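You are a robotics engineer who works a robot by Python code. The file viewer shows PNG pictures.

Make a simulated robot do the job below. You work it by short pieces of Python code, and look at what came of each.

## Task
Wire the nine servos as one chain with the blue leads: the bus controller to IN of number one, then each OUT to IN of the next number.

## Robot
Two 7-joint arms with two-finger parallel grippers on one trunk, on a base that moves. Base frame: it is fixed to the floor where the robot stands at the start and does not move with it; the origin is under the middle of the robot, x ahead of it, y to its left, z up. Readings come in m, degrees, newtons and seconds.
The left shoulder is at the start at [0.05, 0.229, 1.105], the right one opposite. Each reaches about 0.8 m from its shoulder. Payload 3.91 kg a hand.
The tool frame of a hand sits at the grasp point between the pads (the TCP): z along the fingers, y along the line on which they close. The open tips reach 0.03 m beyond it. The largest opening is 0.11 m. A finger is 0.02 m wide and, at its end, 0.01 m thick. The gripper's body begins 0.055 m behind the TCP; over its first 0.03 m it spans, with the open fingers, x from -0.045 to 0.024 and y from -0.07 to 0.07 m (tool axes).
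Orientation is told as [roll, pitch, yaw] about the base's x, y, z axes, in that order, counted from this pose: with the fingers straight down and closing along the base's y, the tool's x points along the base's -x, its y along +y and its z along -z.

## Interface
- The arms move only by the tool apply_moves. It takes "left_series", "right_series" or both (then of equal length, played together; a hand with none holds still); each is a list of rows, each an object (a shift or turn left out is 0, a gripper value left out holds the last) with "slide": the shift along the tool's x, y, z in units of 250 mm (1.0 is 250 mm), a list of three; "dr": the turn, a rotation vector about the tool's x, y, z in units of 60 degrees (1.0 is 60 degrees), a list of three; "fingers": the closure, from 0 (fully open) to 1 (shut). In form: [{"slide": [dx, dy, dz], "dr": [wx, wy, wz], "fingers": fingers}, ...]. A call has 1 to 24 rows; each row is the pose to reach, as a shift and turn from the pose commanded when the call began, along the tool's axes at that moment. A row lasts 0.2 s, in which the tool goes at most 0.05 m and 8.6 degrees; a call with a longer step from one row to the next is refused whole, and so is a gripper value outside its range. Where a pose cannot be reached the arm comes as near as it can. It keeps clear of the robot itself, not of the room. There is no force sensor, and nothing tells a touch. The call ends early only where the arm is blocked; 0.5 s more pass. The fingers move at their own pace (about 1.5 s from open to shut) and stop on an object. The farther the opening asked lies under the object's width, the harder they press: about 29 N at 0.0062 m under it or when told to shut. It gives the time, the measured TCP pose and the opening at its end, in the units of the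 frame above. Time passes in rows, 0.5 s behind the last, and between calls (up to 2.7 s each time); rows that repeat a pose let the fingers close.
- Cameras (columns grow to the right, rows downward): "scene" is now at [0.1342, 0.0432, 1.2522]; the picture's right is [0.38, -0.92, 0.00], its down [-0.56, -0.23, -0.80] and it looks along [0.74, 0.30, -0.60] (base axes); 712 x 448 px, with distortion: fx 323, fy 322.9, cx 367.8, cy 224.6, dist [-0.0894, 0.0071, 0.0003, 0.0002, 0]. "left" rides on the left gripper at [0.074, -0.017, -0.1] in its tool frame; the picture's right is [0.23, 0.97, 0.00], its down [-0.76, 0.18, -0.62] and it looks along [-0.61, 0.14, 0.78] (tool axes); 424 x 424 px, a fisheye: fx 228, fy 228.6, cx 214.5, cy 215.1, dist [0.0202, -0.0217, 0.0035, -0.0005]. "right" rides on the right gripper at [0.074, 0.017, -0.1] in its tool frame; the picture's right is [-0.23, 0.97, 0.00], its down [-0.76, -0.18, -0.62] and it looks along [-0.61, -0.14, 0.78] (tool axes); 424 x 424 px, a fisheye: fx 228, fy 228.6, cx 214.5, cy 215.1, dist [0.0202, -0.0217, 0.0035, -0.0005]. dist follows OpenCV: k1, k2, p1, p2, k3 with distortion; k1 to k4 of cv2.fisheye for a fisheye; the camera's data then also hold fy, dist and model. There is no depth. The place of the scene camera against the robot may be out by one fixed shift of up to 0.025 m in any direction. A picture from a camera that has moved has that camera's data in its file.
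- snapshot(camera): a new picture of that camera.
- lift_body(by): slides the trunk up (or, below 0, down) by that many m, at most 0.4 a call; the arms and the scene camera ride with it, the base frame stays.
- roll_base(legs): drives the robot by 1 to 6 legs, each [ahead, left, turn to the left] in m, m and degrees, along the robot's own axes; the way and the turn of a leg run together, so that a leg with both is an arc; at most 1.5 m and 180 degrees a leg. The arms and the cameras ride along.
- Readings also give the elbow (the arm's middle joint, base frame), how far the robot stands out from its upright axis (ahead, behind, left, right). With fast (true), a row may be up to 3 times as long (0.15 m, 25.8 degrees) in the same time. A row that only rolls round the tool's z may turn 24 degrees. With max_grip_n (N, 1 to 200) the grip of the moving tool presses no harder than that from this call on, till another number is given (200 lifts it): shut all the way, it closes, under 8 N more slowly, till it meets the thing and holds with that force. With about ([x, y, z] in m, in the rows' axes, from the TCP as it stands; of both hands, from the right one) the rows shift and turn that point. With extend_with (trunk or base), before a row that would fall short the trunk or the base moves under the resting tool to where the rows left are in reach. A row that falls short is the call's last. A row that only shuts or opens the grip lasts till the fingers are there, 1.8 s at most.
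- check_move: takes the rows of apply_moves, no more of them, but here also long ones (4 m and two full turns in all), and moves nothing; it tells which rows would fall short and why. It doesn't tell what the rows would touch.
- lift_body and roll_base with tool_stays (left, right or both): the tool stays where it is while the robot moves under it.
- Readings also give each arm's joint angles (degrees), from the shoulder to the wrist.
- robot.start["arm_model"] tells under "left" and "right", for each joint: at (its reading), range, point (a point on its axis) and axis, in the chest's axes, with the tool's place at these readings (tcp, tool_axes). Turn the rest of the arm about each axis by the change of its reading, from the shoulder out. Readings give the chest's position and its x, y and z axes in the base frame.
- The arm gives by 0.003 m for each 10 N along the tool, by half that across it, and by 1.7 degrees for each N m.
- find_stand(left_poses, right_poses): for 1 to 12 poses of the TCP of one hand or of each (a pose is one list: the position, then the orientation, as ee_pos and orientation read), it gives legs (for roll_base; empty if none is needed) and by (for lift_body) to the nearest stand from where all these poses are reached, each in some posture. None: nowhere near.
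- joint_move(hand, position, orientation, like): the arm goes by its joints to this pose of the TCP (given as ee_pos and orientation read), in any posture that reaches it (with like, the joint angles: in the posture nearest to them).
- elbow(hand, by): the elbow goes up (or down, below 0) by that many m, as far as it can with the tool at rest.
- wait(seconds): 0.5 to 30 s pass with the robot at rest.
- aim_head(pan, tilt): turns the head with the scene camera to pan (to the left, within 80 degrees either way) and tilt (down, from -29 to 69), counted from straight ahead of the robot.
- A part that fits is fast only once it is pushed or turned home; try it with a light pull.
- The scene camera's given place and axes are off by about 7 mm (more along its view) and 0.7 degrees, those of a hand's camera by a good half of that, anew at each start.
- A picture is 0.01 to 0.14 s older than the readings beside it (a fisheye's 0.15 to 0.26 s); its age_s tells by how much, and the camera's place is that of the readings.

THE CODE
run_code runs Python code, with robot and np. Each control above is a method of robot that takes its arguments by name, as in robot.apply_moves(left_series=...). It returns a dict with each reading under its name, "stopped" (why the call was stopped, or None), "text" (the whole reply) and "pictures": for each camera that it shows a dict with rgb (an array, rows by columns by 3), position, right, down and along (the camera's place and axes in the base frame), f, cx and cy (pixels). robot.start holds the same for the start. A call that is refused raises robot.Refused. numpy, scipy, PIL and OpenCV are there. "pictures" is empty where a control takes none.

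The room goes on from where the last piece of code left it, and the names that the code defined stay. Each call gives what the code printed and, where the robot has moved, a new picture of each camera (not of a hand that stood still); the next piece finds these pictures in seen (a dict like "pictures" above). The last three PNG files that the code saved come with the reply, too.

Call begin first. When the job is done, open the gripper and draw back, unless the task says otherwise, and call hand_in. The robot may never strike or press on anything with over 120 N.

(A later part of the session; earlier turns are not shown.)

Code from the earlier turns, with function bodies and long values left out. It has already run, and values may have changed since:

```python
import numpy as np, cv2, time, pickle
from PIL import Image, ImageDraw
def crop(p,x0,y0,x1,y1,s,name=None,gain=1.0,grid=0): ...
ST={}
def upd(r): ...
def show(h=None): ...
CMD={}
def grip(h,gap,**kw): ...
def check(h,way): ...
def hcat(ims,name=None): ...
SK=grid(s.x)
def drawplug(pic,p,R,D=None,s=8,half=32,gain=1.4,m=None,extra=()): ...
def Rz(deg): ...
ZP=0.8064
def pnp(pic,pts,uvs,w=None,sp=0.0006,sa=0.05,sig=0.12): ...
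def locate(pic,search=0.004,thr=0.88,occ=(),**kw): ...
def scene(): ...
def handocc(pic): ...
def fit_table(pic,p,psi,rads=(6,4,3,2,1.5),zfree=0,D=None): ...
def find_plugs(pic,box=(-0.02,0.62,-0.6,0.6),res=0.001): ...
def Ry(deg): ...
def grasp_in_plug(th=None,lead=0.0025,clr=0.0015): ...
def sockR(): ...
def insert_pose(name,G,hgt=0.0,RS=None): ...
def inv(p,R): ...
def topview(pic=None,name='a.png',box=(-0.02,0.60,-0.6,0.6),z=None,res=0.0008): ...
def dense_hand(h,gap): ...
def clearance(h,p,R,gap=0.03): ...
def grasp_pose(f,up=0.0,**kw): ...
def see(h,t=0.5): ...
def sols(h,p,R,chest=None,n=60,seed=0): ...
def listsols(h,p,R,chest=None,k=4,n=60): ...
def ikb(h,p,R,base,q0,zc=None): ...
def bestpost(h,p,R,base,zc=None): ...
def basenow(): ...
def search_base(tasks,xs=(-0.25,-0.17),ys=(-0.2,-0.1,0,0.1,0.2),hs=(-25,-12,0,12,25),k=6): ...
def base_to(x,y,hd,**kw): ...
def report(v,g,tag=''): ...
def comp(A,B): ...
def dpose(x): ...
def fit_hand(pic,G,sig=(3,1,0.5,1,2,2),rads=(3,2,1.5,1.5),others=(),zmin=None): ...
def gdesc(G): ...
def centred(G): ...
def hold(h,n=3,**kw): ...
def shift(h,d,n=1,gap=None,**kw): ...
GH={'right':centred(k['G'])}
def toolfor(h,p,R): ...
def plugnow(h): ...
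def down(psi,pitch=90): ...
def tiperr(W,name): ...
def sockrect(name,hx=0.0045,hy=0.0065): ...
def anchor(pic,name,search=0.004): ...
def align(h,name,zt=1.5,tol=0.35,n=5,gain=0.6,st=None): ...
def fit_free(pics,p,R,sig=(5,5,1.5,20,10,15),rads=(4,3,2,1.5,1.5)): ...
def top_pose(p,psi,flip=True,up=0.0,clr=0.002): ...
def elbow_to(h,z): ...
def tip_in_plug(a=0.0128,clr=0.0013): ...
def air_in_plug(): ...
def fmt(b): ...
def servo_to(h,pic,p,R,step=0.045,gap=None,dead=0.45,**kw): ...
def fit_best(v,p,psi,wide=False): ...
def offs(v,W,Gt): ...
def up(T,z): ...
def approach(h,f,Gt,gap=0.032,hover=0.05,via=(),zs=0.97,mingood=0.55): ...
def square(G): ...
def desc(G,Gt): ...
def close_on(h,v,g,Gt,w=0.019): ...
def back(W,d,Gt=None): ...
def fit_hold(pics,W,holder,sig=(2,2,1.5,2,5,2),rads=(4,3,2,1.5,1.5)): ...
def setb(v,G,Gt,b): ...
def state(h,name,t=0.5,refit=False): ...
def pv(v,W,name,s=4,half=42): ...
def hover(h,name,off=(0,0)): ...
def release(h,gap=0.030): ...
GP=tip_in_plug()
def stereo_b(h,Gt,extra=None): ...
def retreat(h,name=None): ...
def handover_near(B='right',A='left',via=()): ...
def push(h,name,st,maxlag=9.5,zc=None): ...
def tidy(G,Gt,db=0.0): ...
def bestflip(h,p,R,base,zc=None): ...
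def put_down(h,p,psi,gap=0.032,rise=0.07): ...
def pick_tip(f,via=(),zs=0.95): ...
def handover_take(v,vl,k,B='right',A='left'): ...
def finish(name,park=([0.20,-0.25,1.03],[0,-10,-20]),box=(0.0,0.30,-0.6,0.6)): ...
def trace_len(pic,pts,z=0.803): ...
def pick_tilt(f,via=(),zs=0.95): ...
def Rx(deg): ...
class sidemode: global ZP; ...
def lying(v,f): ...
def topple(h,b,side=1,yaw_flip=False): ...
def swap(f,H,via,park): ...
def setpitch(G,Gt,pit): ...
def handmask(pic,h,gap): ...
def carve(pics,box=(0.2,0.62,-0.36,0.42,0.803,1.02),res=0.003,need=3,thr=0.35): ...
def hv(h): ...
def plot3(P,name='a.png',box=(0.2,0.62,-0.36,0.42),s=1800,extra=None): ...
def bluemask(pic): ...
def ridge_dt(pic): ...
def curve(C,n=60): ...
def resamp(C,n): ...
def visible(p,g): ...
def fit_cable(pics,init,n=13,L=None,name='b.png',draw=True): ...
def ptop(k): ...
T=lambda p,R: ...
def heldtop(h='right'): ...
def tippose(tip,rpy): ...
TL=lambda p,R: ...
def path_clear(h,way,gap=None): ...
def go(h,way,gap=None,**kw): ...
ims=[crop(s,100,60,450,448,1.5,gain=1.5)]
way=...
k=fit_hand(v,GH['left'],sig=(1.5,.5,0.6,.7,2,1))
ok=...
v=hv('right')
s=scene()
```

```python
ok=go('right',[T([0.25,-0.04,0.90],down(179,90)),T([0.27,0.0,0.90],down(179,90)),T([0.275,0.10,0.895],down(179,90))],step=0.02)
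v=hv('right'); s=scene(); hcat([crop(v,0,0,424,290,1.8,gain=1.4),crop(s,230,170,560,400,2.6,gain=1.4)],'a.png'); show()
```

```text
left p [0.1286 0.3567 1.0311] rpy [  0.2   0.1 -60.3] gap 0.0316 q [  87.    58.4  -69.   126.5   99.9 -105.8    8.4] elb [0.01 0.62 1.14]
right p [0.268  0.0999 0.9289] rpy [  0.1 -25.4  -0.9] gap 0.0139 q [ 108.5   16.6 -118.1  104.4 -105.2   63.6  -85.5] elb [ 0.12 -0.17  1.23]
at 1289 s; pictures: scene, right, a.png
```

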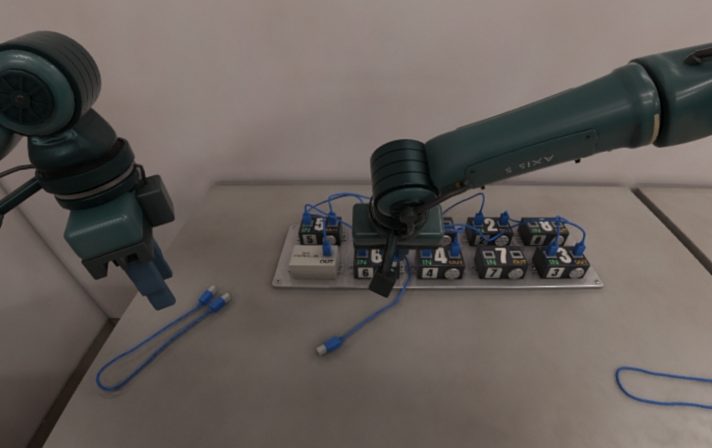

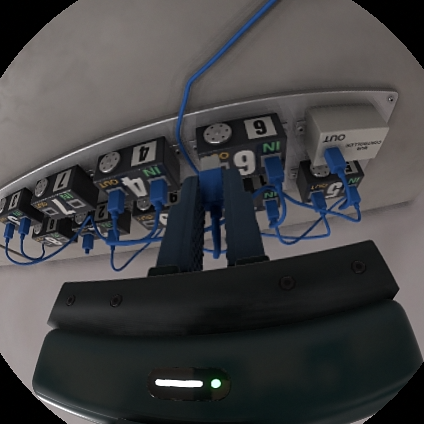

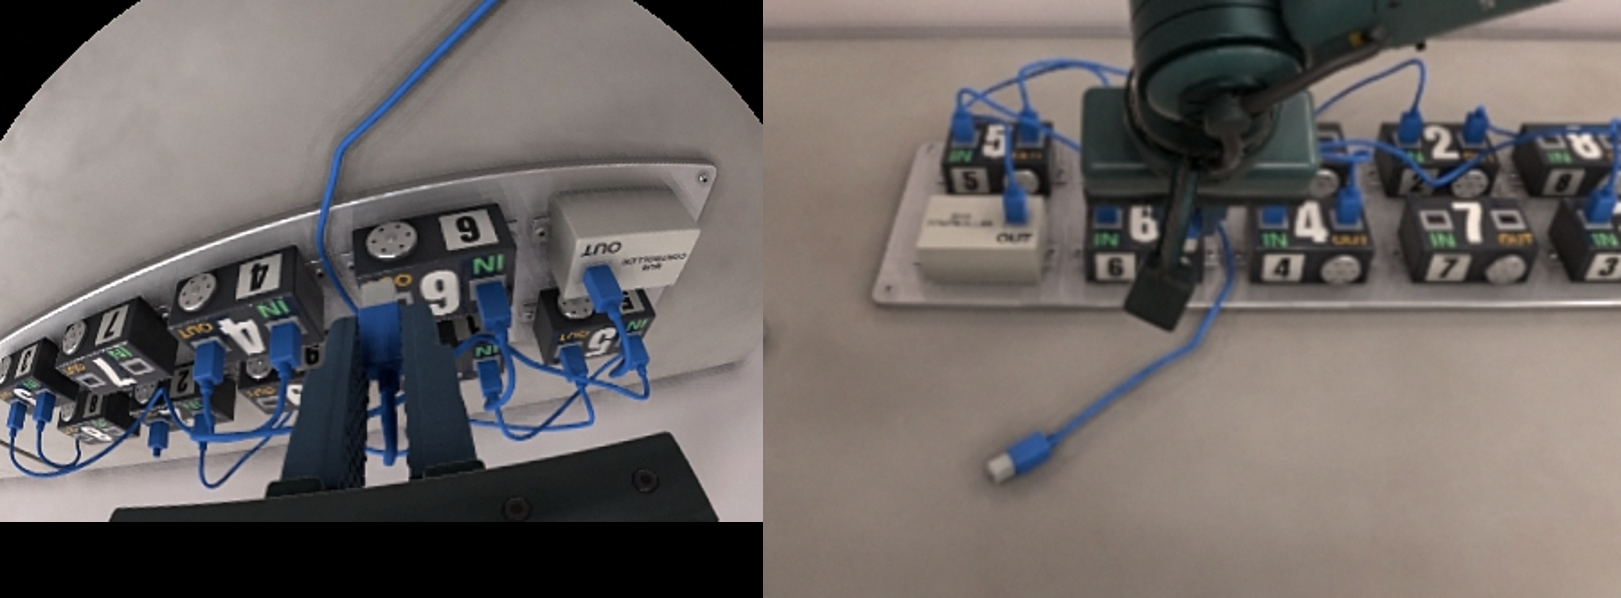

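```python
ok=go('right',[T([0.29,0.105,0.873],sockR()),T(SK['6o']+[0,0.003,0.027],sockR())],step=0.012)
print(ok); v,W,e=state('right','6o',refit=True); hcat([pv(v,W,'6o'),crop(v,90,50,330,290,3,gain=1.4)],'a.png')
```

```text
True
  loc 18 tip [ 1.4   4.54 12.71] [ 0.11  0.01 -0.22] gap 0.0139  slip 0.01 good 0.80
at 1292 s; pictures: scene, right, a.png
```

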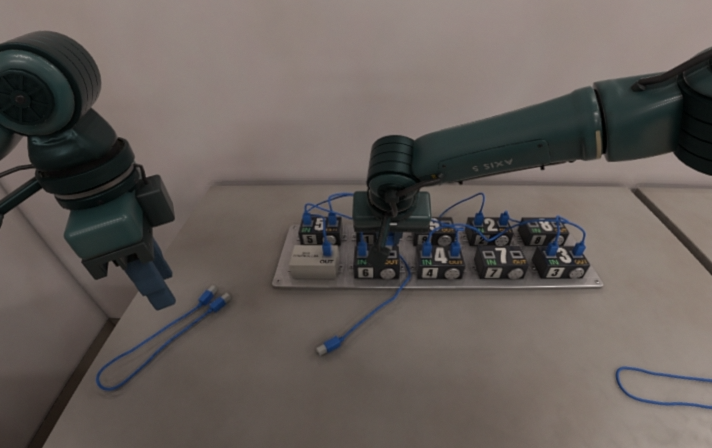

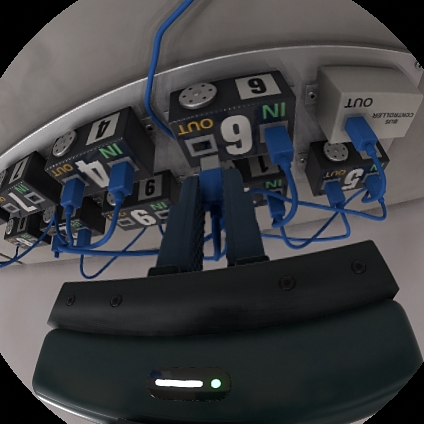

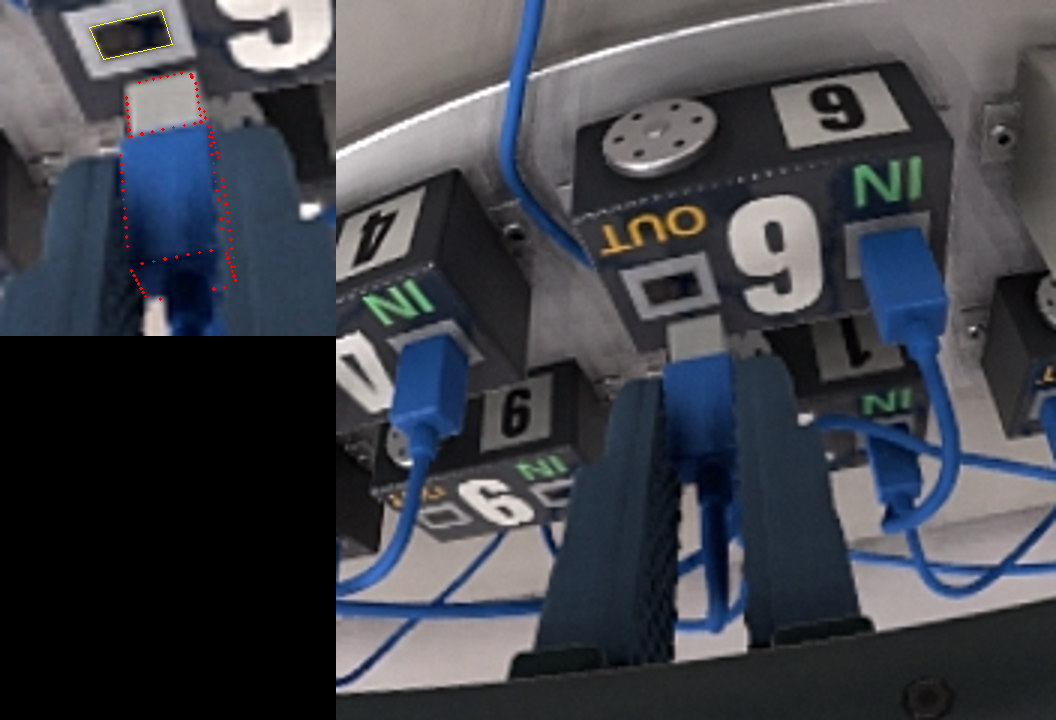

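```python
finish('6o',park=([0.19,-0.13,1.03],[0,-10,-10]),box=(0.0,0.3,-0.1,0.36))
show()
```

```text
loc 20 tip [-0.36 -0.39 11.82] [-0.4  -0.   -0.22] gap 0.0139  slip -0.16 good 0.65
  loc 16 tip [-0.28 -0.81  2.75] [0.11 0.   0.28] gap 0.0139  slip -0.01 good 0.65
  loc 17 tip [0.44 0.84 2.09] [0.1  0.02 0.28] gap 0.0139 
  loc 16 tip [ 0.44 -0.27  2.15] [0.12 0.01 0.28] gap 0.0139 
  loc 16 tip [ 0.21 -0.47 -3.23] [ 0.17 -0.12  0.3 ] gap 0.0139  slip -0.07 good 0.62
  loc 15 tip [ 0.22 -0.41 -6.67] [ 0.11 -0.18  0.28] gap 0.014  slip -0.05 good 0.58
  loc 16 tip [ 0.23 -0.16 -8.58] [ 0.08 -0.37  0.25] gap 0.014  slip -0.09 good 0.65
  loc 15 tip [  0.26  -0.07 -12.29] [ 0.26 -0.3   0.36] gap 0.014  slip 0.00 good 0.35
  loc 15 tip [  0.26  -0.01 -12.96] [ 0.07 -0.37  0.28] gap 0.014  slip 0.05 good 0.40
  loc 15 tip [  0.27   0.01 -13.03] [ 0.15 -0.48  0.35] gap 0.014  slip 0.11 good 0.45
lag 8.2 depth -13.14 home True
  loc 15 tip [  0.22  -0.04 -13.03] [0.13 0.2  0.3 ] gap 0.014  slip 0.13 good 0.40
holds under a light pull True
6o seated True
[0.176  0.2056 0.8064] 118.4 0.72
left p [0.1288 0.3572 1.031 ] rpy [  0.2   0.1 -60.3] gap 0.0316 q [  86.9   58.5  -69.   126.6   99.7 -105.7    8.3] elb [0.01 0.62 1.14]
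right p [ 0.1903 -0.1299  1.0277] rpy [  0.  -10.1  -9.9] gap 0.03 q [ 128.1   61.6 -119.1  121.8  -81.9   81.5 -113.4] elb [-0.03 -0.36  1.23]
at 1313 s; pictures: scene, right, a.png, b.png
```

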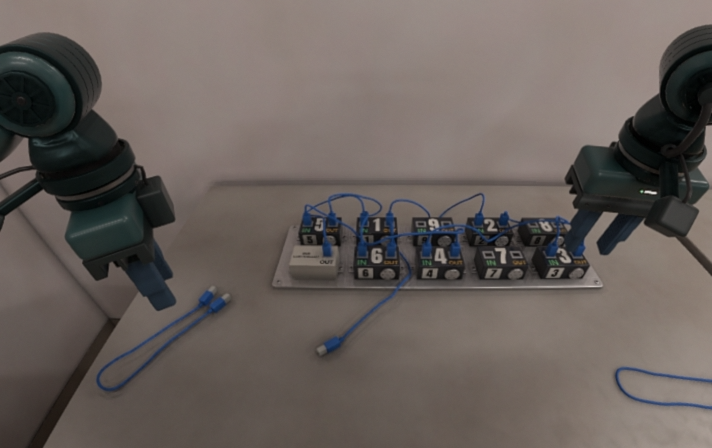

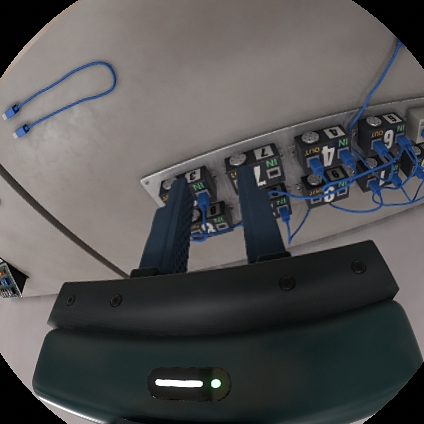

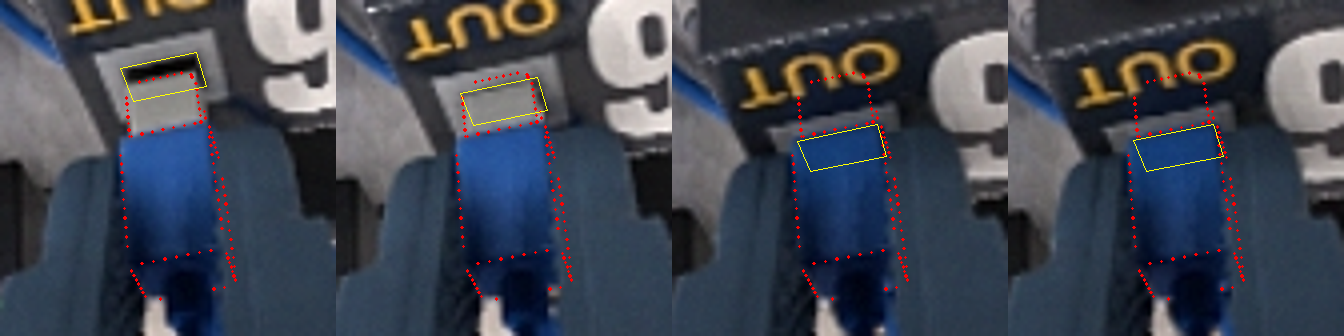

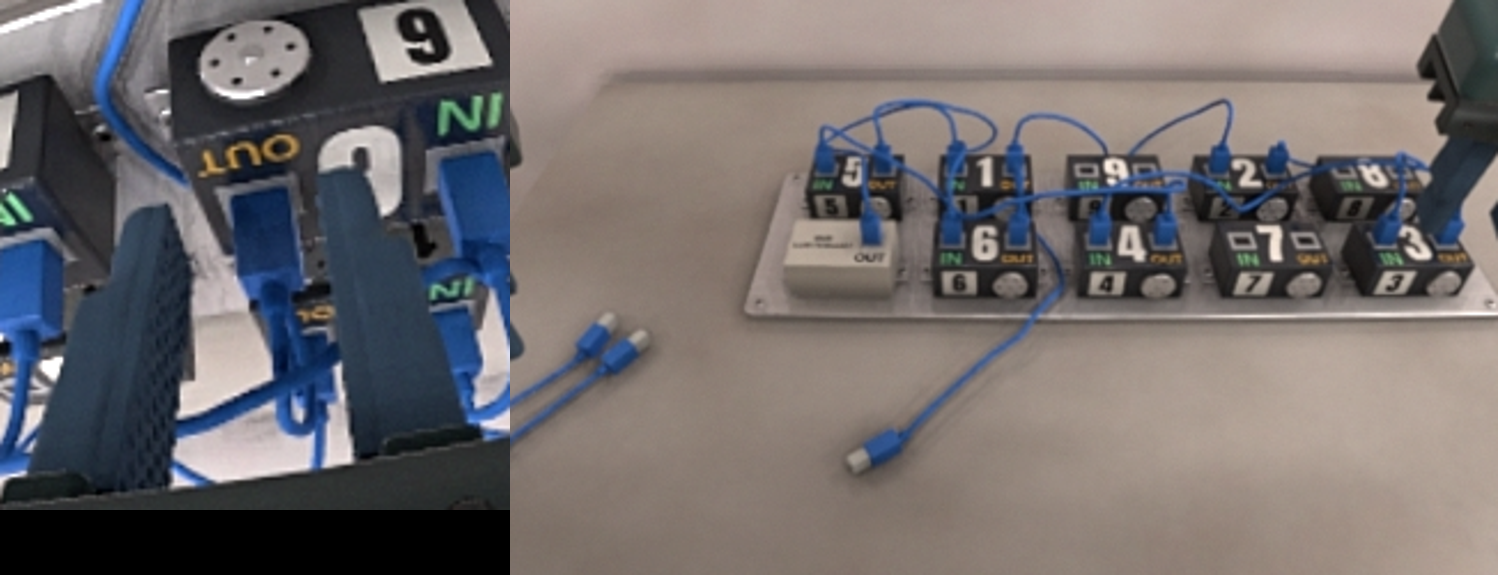

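```python
s=scene(); f=find_plugs(s,box=(0.05,0.28,0.1,0.33))[0]; print(f['p'],f['psi'])
Tp=comp((f['p'],Rz(f['psi'])),GP)
if go('left',[(np.r_[Tp[0][:2],0.98],Tp[1]),up(Tp,0.05)],gap=0.032):
    v=see('left'); a,b=lying(v,f)
    if a['good']>b['good']+0.1 and a['good']>0.55:
        print(swap(a,[([0.17,0.19,0.87],down(120,15)),([0.18,0.12,0.90],down(122,25))],(),([0.13,0.36,1.03],[0,0,-60])))
show()
```

```text
[0.176  0.2055 0.8064] 118.57291239372823
flat [0.1736 0.2035 0.8064] 127.0 0.42 | side [0.1732 0.2052 0.8077] 122.3 0.56
left p [0.1698 0.2145 0.8778] rpy [ -0.1  -0.4 -61.2] gap 0.0316 q [ 73.1  31.2 -84.9 111.3  75.2 -91.3  17.5] elb [0.09 0.51 1.06]
right p [ 0.1893 -0.1296  1.0291] rpy [ -0.2 -10.2 -10. ] gap 0.03 q [ 127.7   61.4 -119.3  121.8  -82.4   81.3 -113.2] elb [-0.03 -0.36  1.24]
at 1316 s; pictures: scene, left, c.png
```

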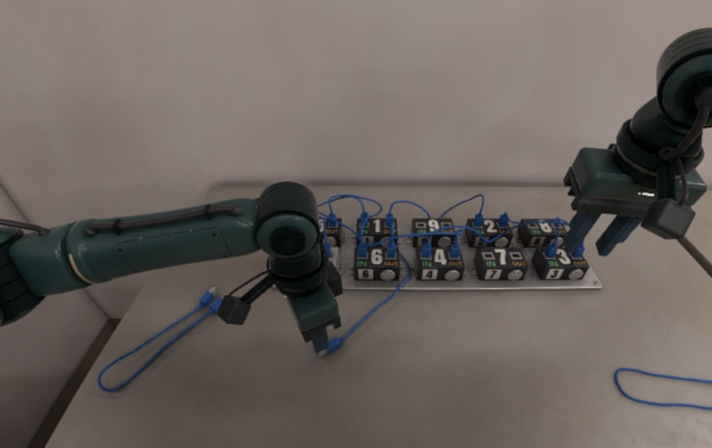

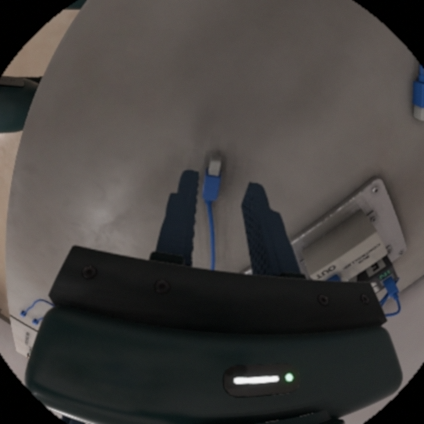

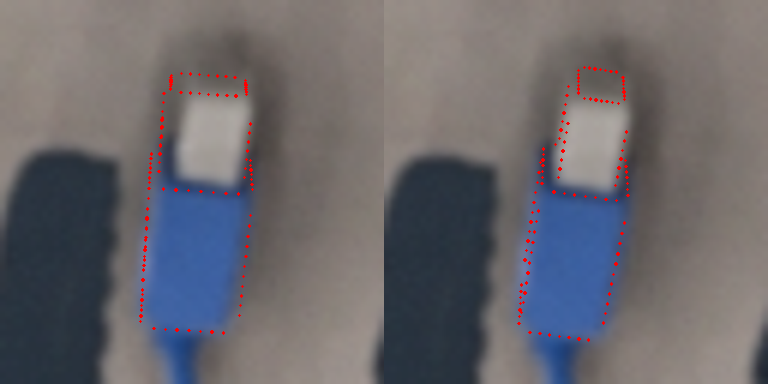

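```python
def flatten(b,order=(1,-1)):
    for sd in order:
        b=dict(p=np.array(b['p']),R=Rz(b['psi']),psi=b['psi']); ang=(b['psi']+90*sd)
        y1=(ang+180+180)%360-180; flip=not(-175<y1<10)
        topple('left',b,side=sd,yaw_flip=flip)
        f=dict(p=b['p']+sd*b['R'][:,1]*0.012,psi=b['psi']); f['p'][2]=ZP
        if not go('left',[up(comp((f['p'],Rz(f['psi'])),GP),0.05)],gap=0.032): return None
        a,b=lying(see('left'),f)
        if a['good']>b['good']+0.1 and a['good']>0.55: return a
        if b['good']<0.5: return None
    return None
a=flatten(b); print(a is not None); show()
```

```text
start [-0.3504 -0.3523 -0.5213]
flat [0.164  0.1968 0.8064] 141.8 0.75 | side [0.164  0.1993 0.8077] 140.1 0.43
True
left p [0.1576 0.2107 0.8826] rpy [  0.1  -0.2 -57.6] gap 0.0321 q [ 74.4  30.7 -85.1 114.   76.3 -92.5  24.1] elb [0.1  0.5  1.06]
right p [ 0.1893 -0.1296  1.029 ] rpy [ -0.2 -10.2 -10. ] gap 0.03 q [ 128.4   61.3 -118.8  121.5  -81.5   82.1 -113.5] elb [-0.03 -0.36  1.23]
at 1329 s; pictures: scene, left, c.png
```

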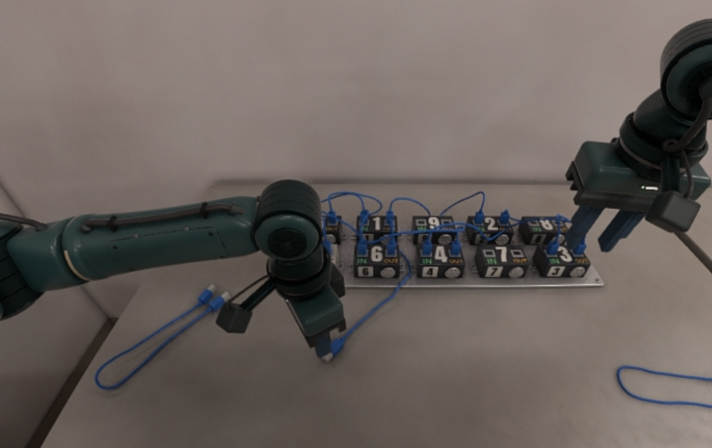

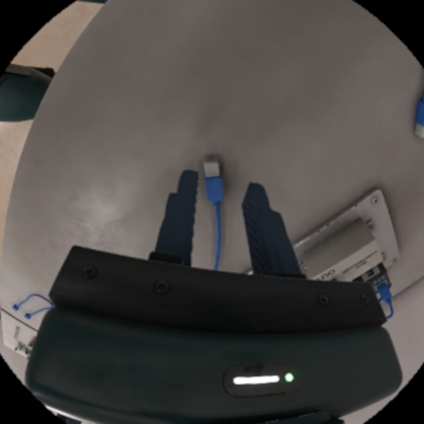

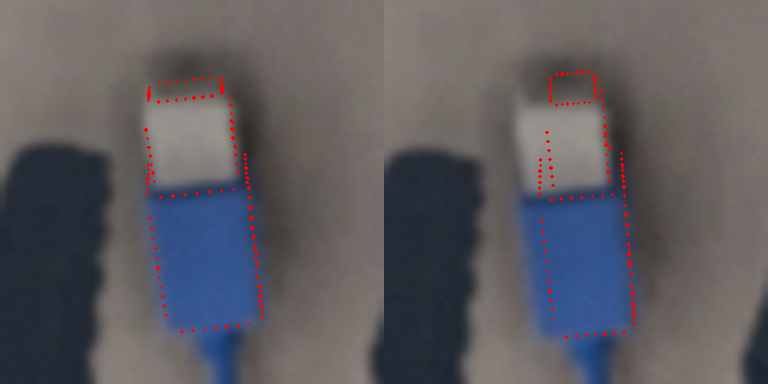

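```python
print(swap(a,[([0.17,0.18,0.87],down(130,15)),([0.18,0.12,0.90],down(122,25))],(),([0.13,0.36,1.03],[0,0,-60])))
show()
```

```text
posture (33, [85, 27, -106, 111, 79, -74, 47])
hover 0 [0.1649 0.1974 0.8064] 141.6 0.7
 at 0.014 0 [0.1651 0.1968 0.8064] 141.6 0.6 [-0.6  1.  12.9  0.3  0.1 -0. ]
 at 0.0 0 [0.1643 0.1964 0.8064] 141.5 0.63 [1.  0.  0.1 0.2 0.  0. ]
 again 0.69 [ 0.8 -0.1  0.2  0.2  0.1  0. ]
closed gap 0.0107 in hand [-0.56 -0.24 -0.13  0.03  0.26  0.25] 0.73
 hand-over [-0.34 -0.25 -0.5  -0.47  0.72  1.2 ] 0.91 [-21.8   0.3  43.9   0.2  -0.6  -1.6]
 hand-over [-0.01 -0.35 -1.03  0.37  0.28  0.78] 0.97 [-9.8  0.1 18.3 -1.   0.4  0.6]
 hand-over [ 0.45  0.16 -1.54  1.34 -0.12  1.54] 0.87 [-0.1  0.7  1.1 -1.1  0.5 -0.9]
 hand-over [ 0.48  0.42 -1.42  1.69 -0.25  1.49] 0.87 [ 0.2  0.6  0.5 -1.5  0.7 -0.8]
prior [-0.07  0.   -0.08  0.   -0.71  0.  ]
mono [-0.24  0.34 -0.07 -0.05 -0.78  0.03] 0.65
with left [ 0.43 -0.02 -0.92  0.01 -0.62  0.05] 0.59
set [-1.22 -0.04  1.16  0.02 -0.79  0.26] 0.5686274509803921
True
left p [0.1309 0.363  1.0308] rpy [  0.1  -0.2 -60.1] gap 0.0317 q [  84.9   59.8  -68.8  126.7   98.1 -104.8    6.8] elb [-0.    0.62  1.14]
right p [0.1928 0.0983 0.9199] rpy [ -1.   39.7 -57.9] gap 0.0138 q [  96.5   31.6 -113.6   94.5  -43.2   56.8  -81.1] elb [ 0.11 -0.24  1.17]
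at 1356 s; pictures: scene, right, left, a.png
```

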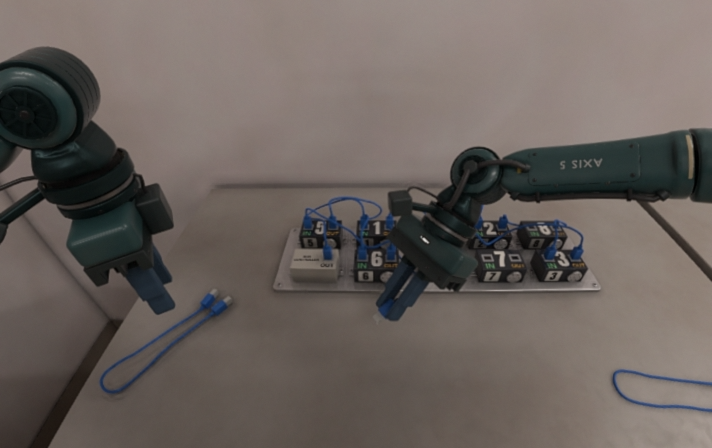

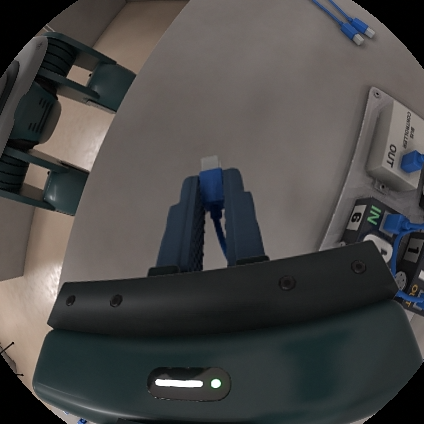

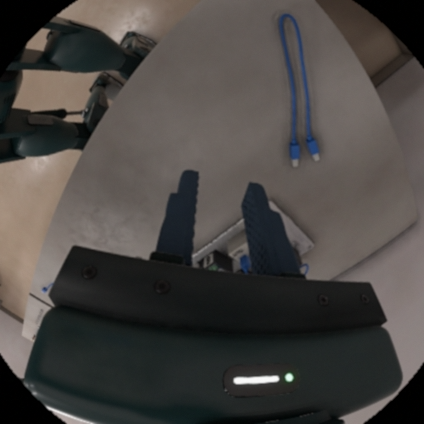

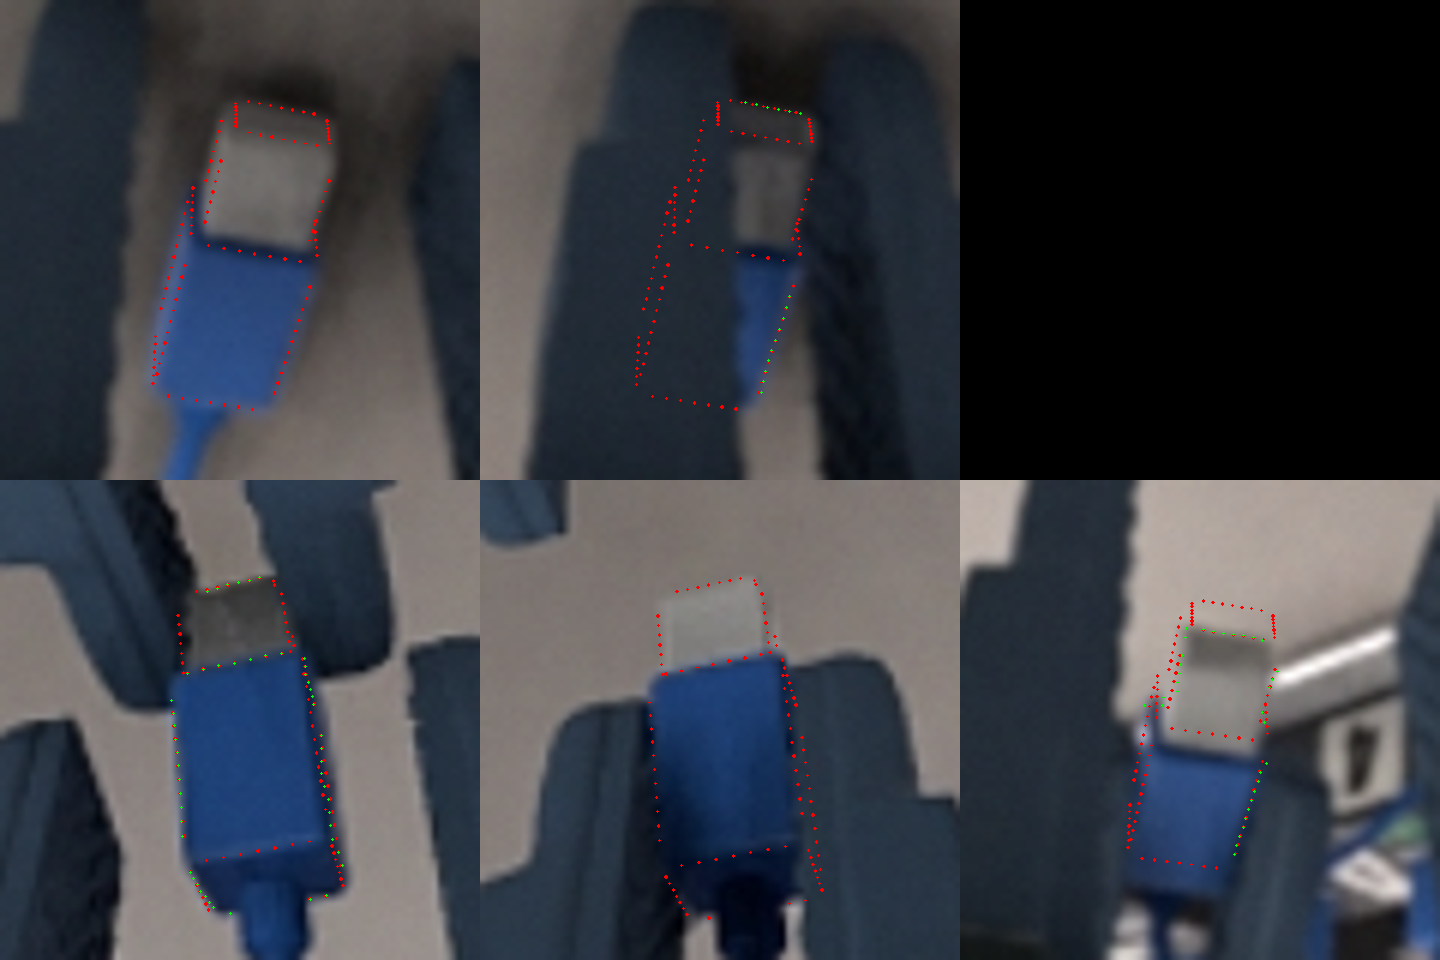

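```python
ok=go('right',[T([0.18,0.04,0.91],down(140,65)),T([0.21,-0.05,0.91],down(179,90)),T([0.27,-0.085,0.895],down(179,90)),T(SK['7i']+[0,0,0.04],sockR())],step=0.025)
print(ok); v,W,e=state('right','7i',refit=True); hcat([pv(v,W,'7i'),crop(v,60,0,400,290,2.6,gain=1.4)],'a.png'); show()
```

```text
True
  loc 19 tip [ 0.51  0.67 27.47] [ 0.03 -0.35  0.03] gap 0.0138  slip 0.02 good 0.76
left p [0.1318 0.3627 1.03  ] rpy [ -0.2   0.2 -60.1] gap 0.0317 q [  84.8   59.6  -69.   126.4   98.1 -105.     6.8] elb [-0.    0.62  1.14]
right p [ 0.3243 -0.0805  0.9197] rpy [  0.1 -26.2  -1.1] gap 0.0138 q [ 105.3   43.8 -121.4  102.8 -109.6   55.4 -110.9] elb [ 0.07 -0.3   1.2 ]
at 1362 s; pictures: scene, right, a.png
```

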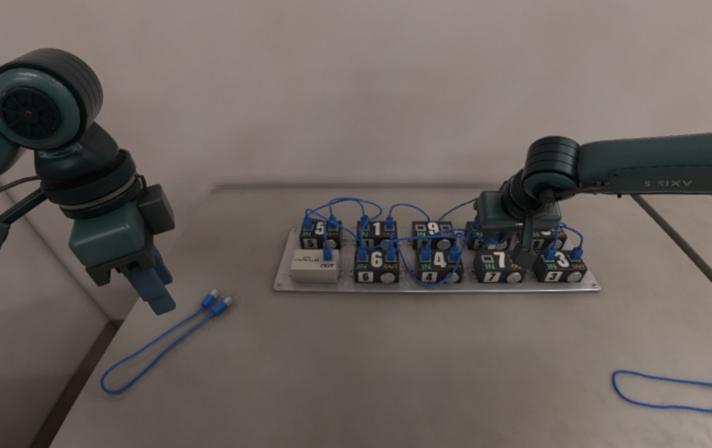

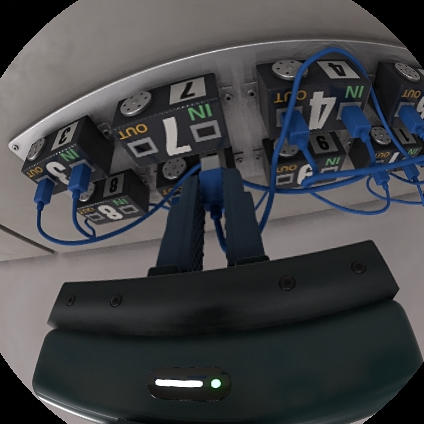

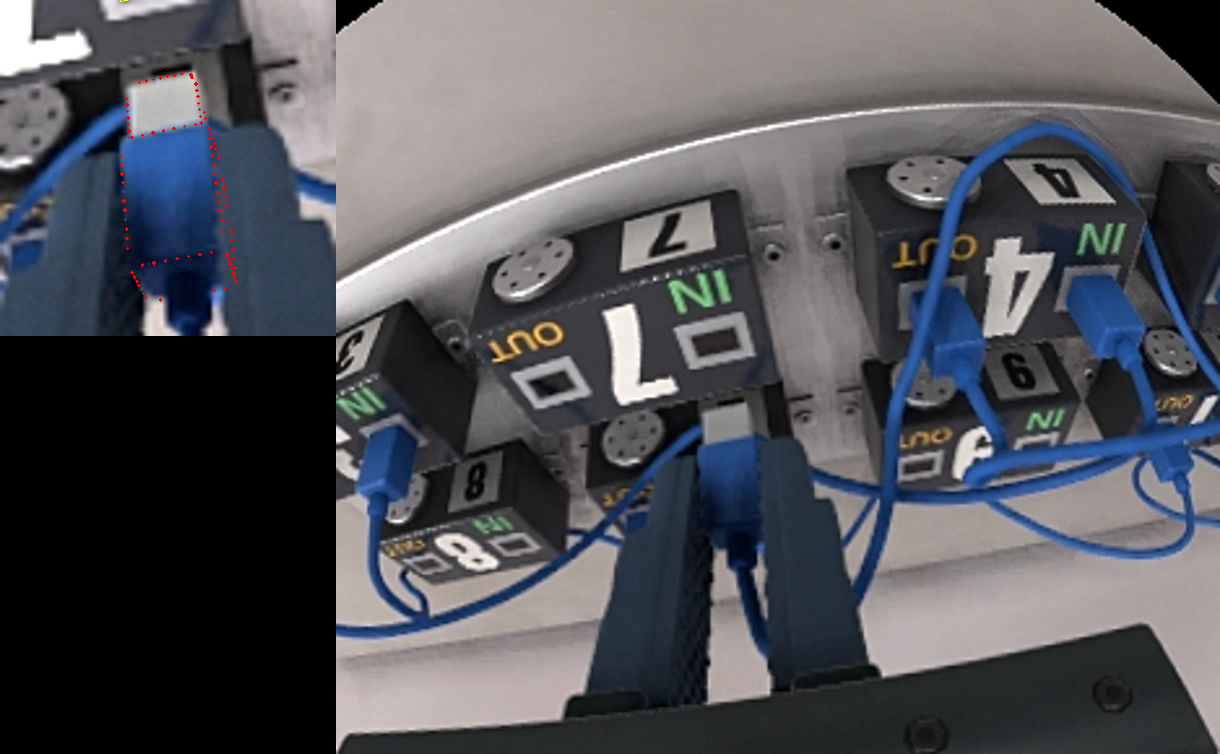

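```python
finish('7i',park=([0.19,-0.22,1.03],[0,-10,-10]),box=(0.0,0.33,-0.6,0.6))
show()
```

```text
loc 22 tip [ 0.16  0.27 12.71] [ 0.01 -0.33  0.02] gap 0.0137  slip -0.00 good 0.68
  loc 21 tip [0.14 1.48 3.07] [ 0.02 -0.33  0.03] gap 0.0138  slip 0.01 good 0.72
  loc 21 tip [-0.43 -0.1   2.21] [ 0.01 -0.31  0.01] gap 0.0138 
  loc 20 tip [-0.27 -0.02 -3.03] [-0.01 -0.62 -0.04] gap 0.0138  slip -0.01 good 0.66
  loc 21 tip [-0.19 -0.2  -6.76] [-0.01 -0.5  -0.05] gap 0.0137  slip -0.04 good 0.78
  loc 18 tip [-0.15  0.07 -8.5 ] [ 0.05 -0.72  0.03] gap 0.0138  slip -0.01 good 0.70
  loc 18 tip [ -0.12   0.16 -12.5 ] [-0.11 -0.65 -0.06] gap 0.0138  slip 0.47 good 0.63
  loc 17 tip [ -0.08   0.18 -12.67] [-0.15 -0.71 -0.07] gap 0.0138  slip 0.47 good 0.63
lag 6.5 depth -13.14 home True
  loc 18 tip [ -0.19   0.15 -12.67] [ 0.05 -0.16  0.02] gap 0.0138  slip 0.37 good 0.68
holds under a light pull True
7i seated True
[0.2807 0.4312 0.8064] 344.0 0.75
[0.2647 0.3997 0.8064] 324.6 0.81
left p [0.1317 0.3623 1.0308] rpy [ -0.2   0.2 -60.1] gap 0.0317 q [  84.1   59.8  -69.4  126.7   97.3 -104.3    6.6] elb [-0.    0.62  1.14]
right p [ 0.1882 -0.2184  1.0279] rpy [ 0.2 -9.8 -9.8] gap 0.0298 q [ 124.3   76.6 -116.5  118.1  -87.4   86.3 -129.6] elb [-0.08 -0.4   1.2 ]
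at 1380 s; pictures: scene, right, a.png, b.png
```

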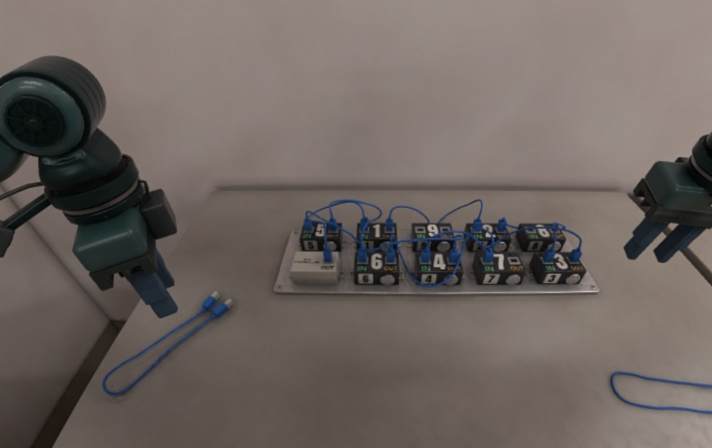

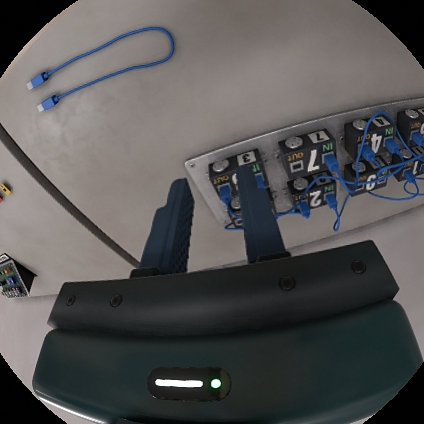

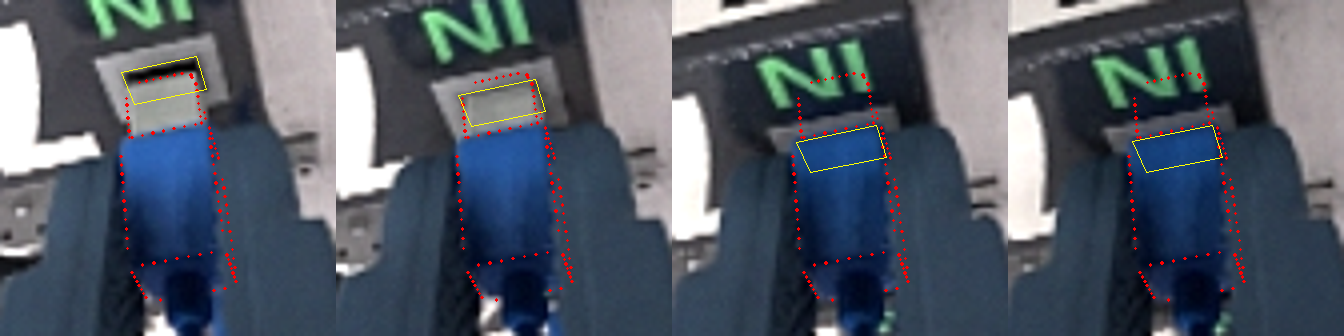

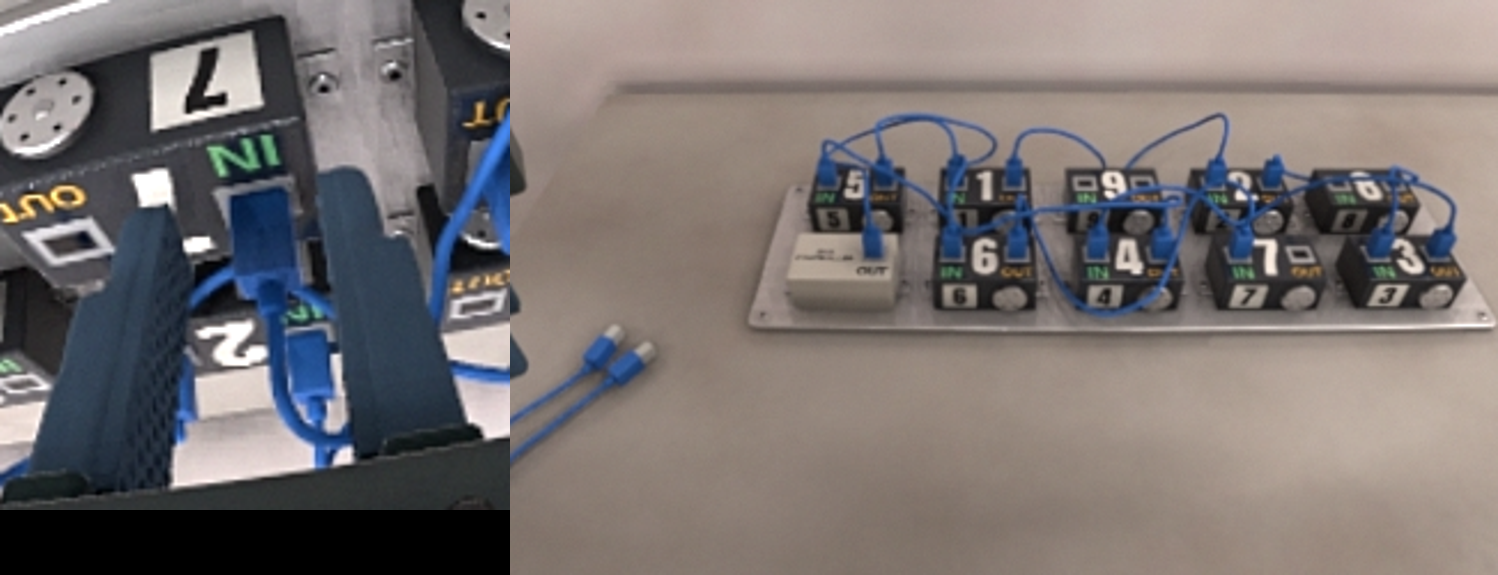

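```python
go('right',[([0.19,-0.14,1.03],[0,-10,-10])])
base_to(-0.21,0.21,0); print(ST['chest'][2])
s=scene(); F=find_plugs(s,box=(0.2,0.33,0.35,0.5)); 
for f in F: print(f['p'],round(f['psi'],1),round(f['good'],2),fmt(bestflip('left',*comp((f['p'],Rz(f['psi'])),GP),basenow())))
f=min(F,key=lambda f:f['p'][1]); Tp=comp((f['p'],Rz(f['psi'])),GP)
way=[([0.22,0.41,1.0],[0,0,-140]),(np.r_[Tp[0][:2],0.96],Tp[1]),up(Tp,0.05)]; print(check('left',way))
if go('left',way,gap=0.032):
    v=see('left'); a,b=lying(v,f); f2=max(F,key=lambda f:f['p'][1]); Image.open('c.png').save('b.png'); a2,b2=lying(v,f2)
show()
```

```text
base [-0.2104  0.2101  0.4506] 1.1502
1.1502
[0.2801 0.4313 0.8064] 347.8 0.75 (27, [82, 40, -102, 86, 85, -73, -145])
[0.2646 0.4001 0.8064] 327.1 0.77 (13, [83, 37, -104, 90, 84, -72, -159])
every row is in reach
flat [0.261  0.4004 0.8064] 327.5 0.47 | side [0.2623 0.3995 0.8077] 324.1 0.66
flat [0.2763 0.4296 0.8064] 339.1 0.64 | side [0.278  0.43   0.8077] 340.9 0.6
left p [0.2756 0.3913 0.8793] rpy [ -0.1   0.  146.9] gap 0.0317 q [  73.8   38.8  -80.8   93.8   77.2  -89.7 -159.5] elb [0.08 0.62 1.07]
right p [ 0.1992 -0.0609  1.0307] rpy [ -0.1  -9.8 -10.5] gap 0.0298 q [ 127.5   63.1 -118.8  120.9  -82.4   82.3 -115.1] elb [-0.02 -0.29  1.23]
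at 1390 s; pictures: scene, right, left, b.png, c.png
```

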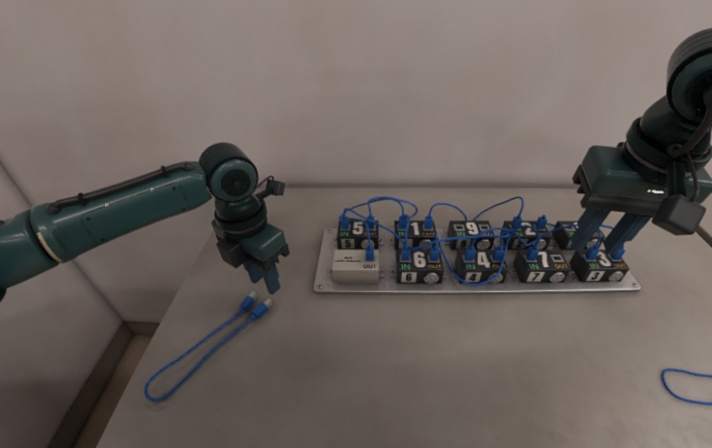

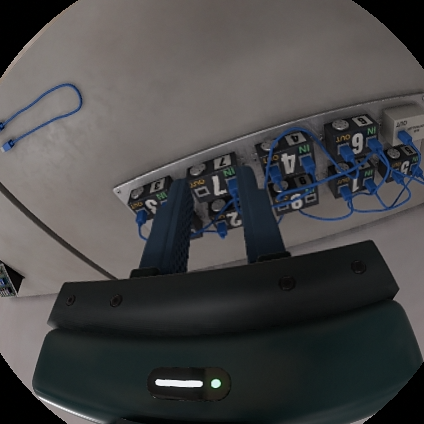

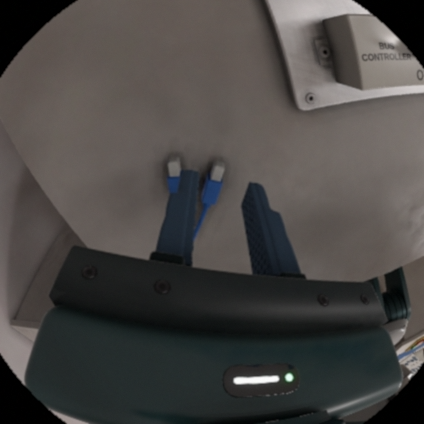

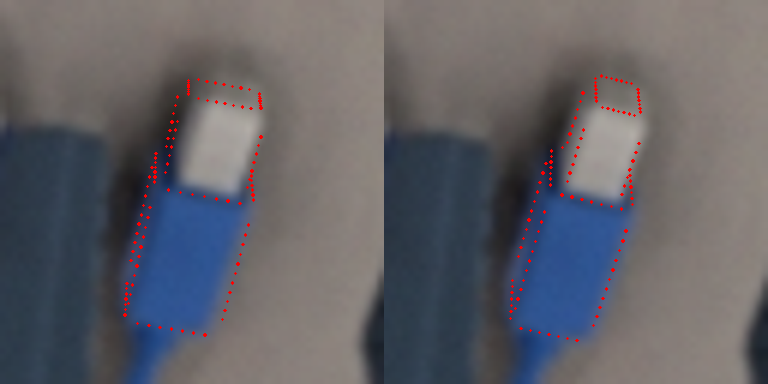

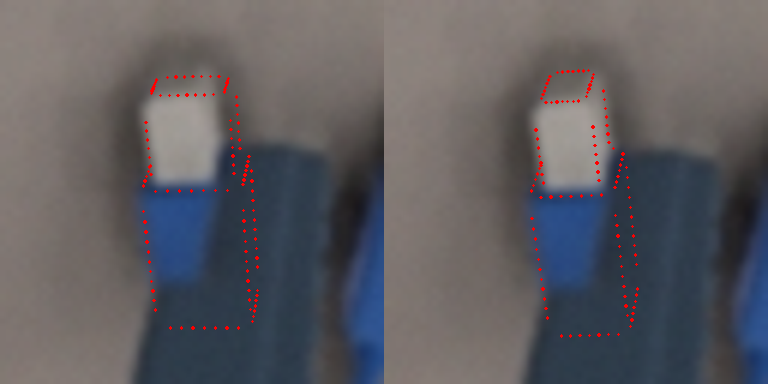

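```python
with sidemode():
    r=approach('left',b,GP,gap=0.026,zs=0.885,mingood=0.5)
    if r:
        v,g=r; I1=drawplug(v,g['p'],g['R'],half=40,s=6); print(g['p'],v['Tp'],clearance('left',v['Tp'],v['TR']))
        GH['left']=square(comp(inv(v['Tp'],v['TR']),(g['p'],g['R'])))
        grip('left',0.012); grip('left',0); print(ST['left']['gap']); v=see('left')
        hcat([I1,drawplug(v,*comp((v['Tp'],v['TR']),GH['left']),half=40,s=6)],'a.png')
show()
```

```text
hover 0 [0.2612 0.3987 0.8077] 324.4 0.63
 at 0.014 0 [0.2605 0.3992 0.8077] 324.1 0.52 [-0.  -0.3 15.6  0.1  0.   0. ]
 at 0.0 0 [0.262  0.3993 0.8077] 323.6 0.51 [-0.   0.5 -1.7  0.1  0.   0.6]
 again 0.52 [-0.6 -0.2  0.7  0.2 -0.   0.6]
[0.2616 0.3994 0.8077] [0.2714 0.3921 0.8322] [0.0033 0.0866 0.1138]
0.0068
left p [0.2721 0.3913 0.8315] rpy [ -0.1   0.1 144.3] gap 0.0068 q [  70.1   38.2  -84.1   91.7   74.   -84.  -162.7] elb [0.08 0.62 1.06]
right p [ 0.1992 -0.0609  1.0307] rpy [ -0.1  -9.8 -10.5] gap 0.0298 q [ 127.4   63.2 -118.9  120.9  -82.5   82.2 -115.1] elb [-0.02 -0.29  1.23]
at 1397 s; pictures: scene, left, a.png
```

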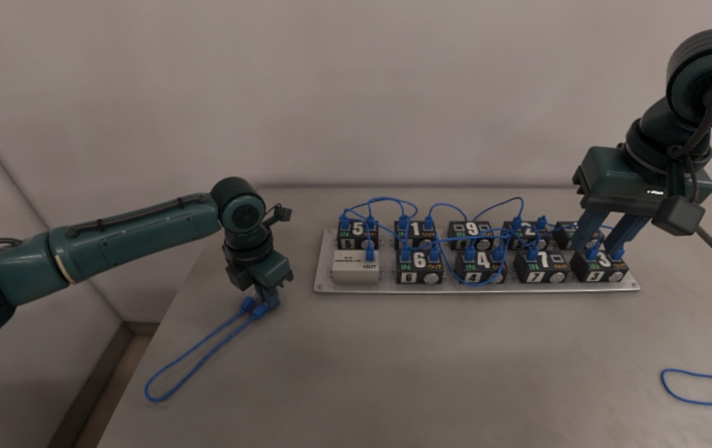

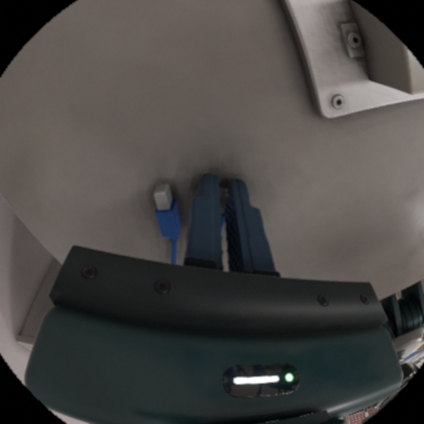

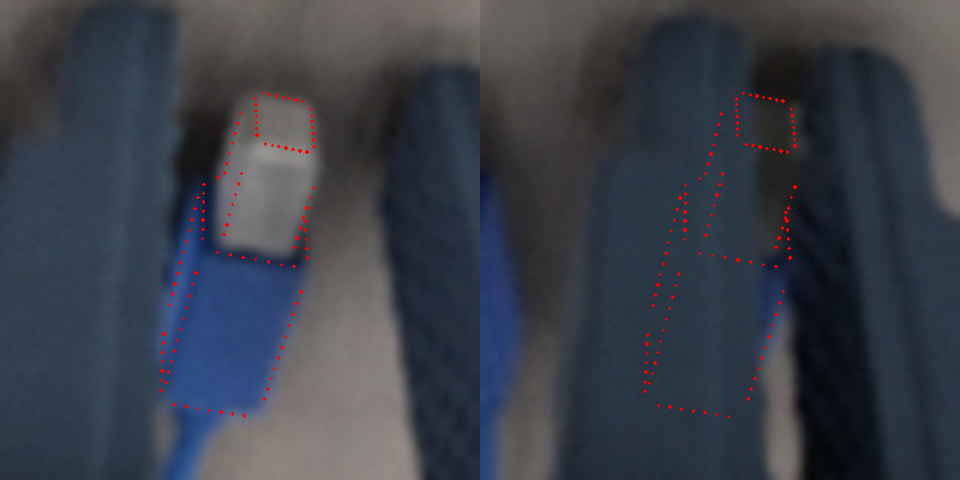

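```python
ok=go('left',[TL([0.26,0.398,0.822],Rz(324)),TL([0.225,0.345,0.822],Rz(330)),TL([0.225,0.345,0.8085],Rz(330))],step=0.012)
grip('left',0.03); shift('left',[0,0,0.05],4)
v=see('left'); a,b=lying(v,dict(p=np.array([0.225,0.345,ZP]),psi=330)); s=scene(); crop(s,110,230,340,430,3,'a.png',gain=1.5); show()
```

```text
flat [0.2221 0.3446 0.8064] 318.6 0.52 | side [0.2228 0.3432 0.8077] 318.0 0.69
left p [0.2351 0.3373 0.8819] rpy [  0.4  -0.1 150. ] gap 0.0302 q [  72.6   34.7  -81.1  101.3   76.1  -91.4 -145.1] elb [0.09 0.6  1.07]
right p [ 0.1992 -0.0609  1.0307] rpy [ -0.1  -9.8 -10.5] gap 0.0298 q [ 127.4   63.2 -118.9  120.9  -82.5   82.2 -115.1] elb [-0.02 -0.29  1.23]
at 1403 s; pictures: scene, left, c.png, a.png
```

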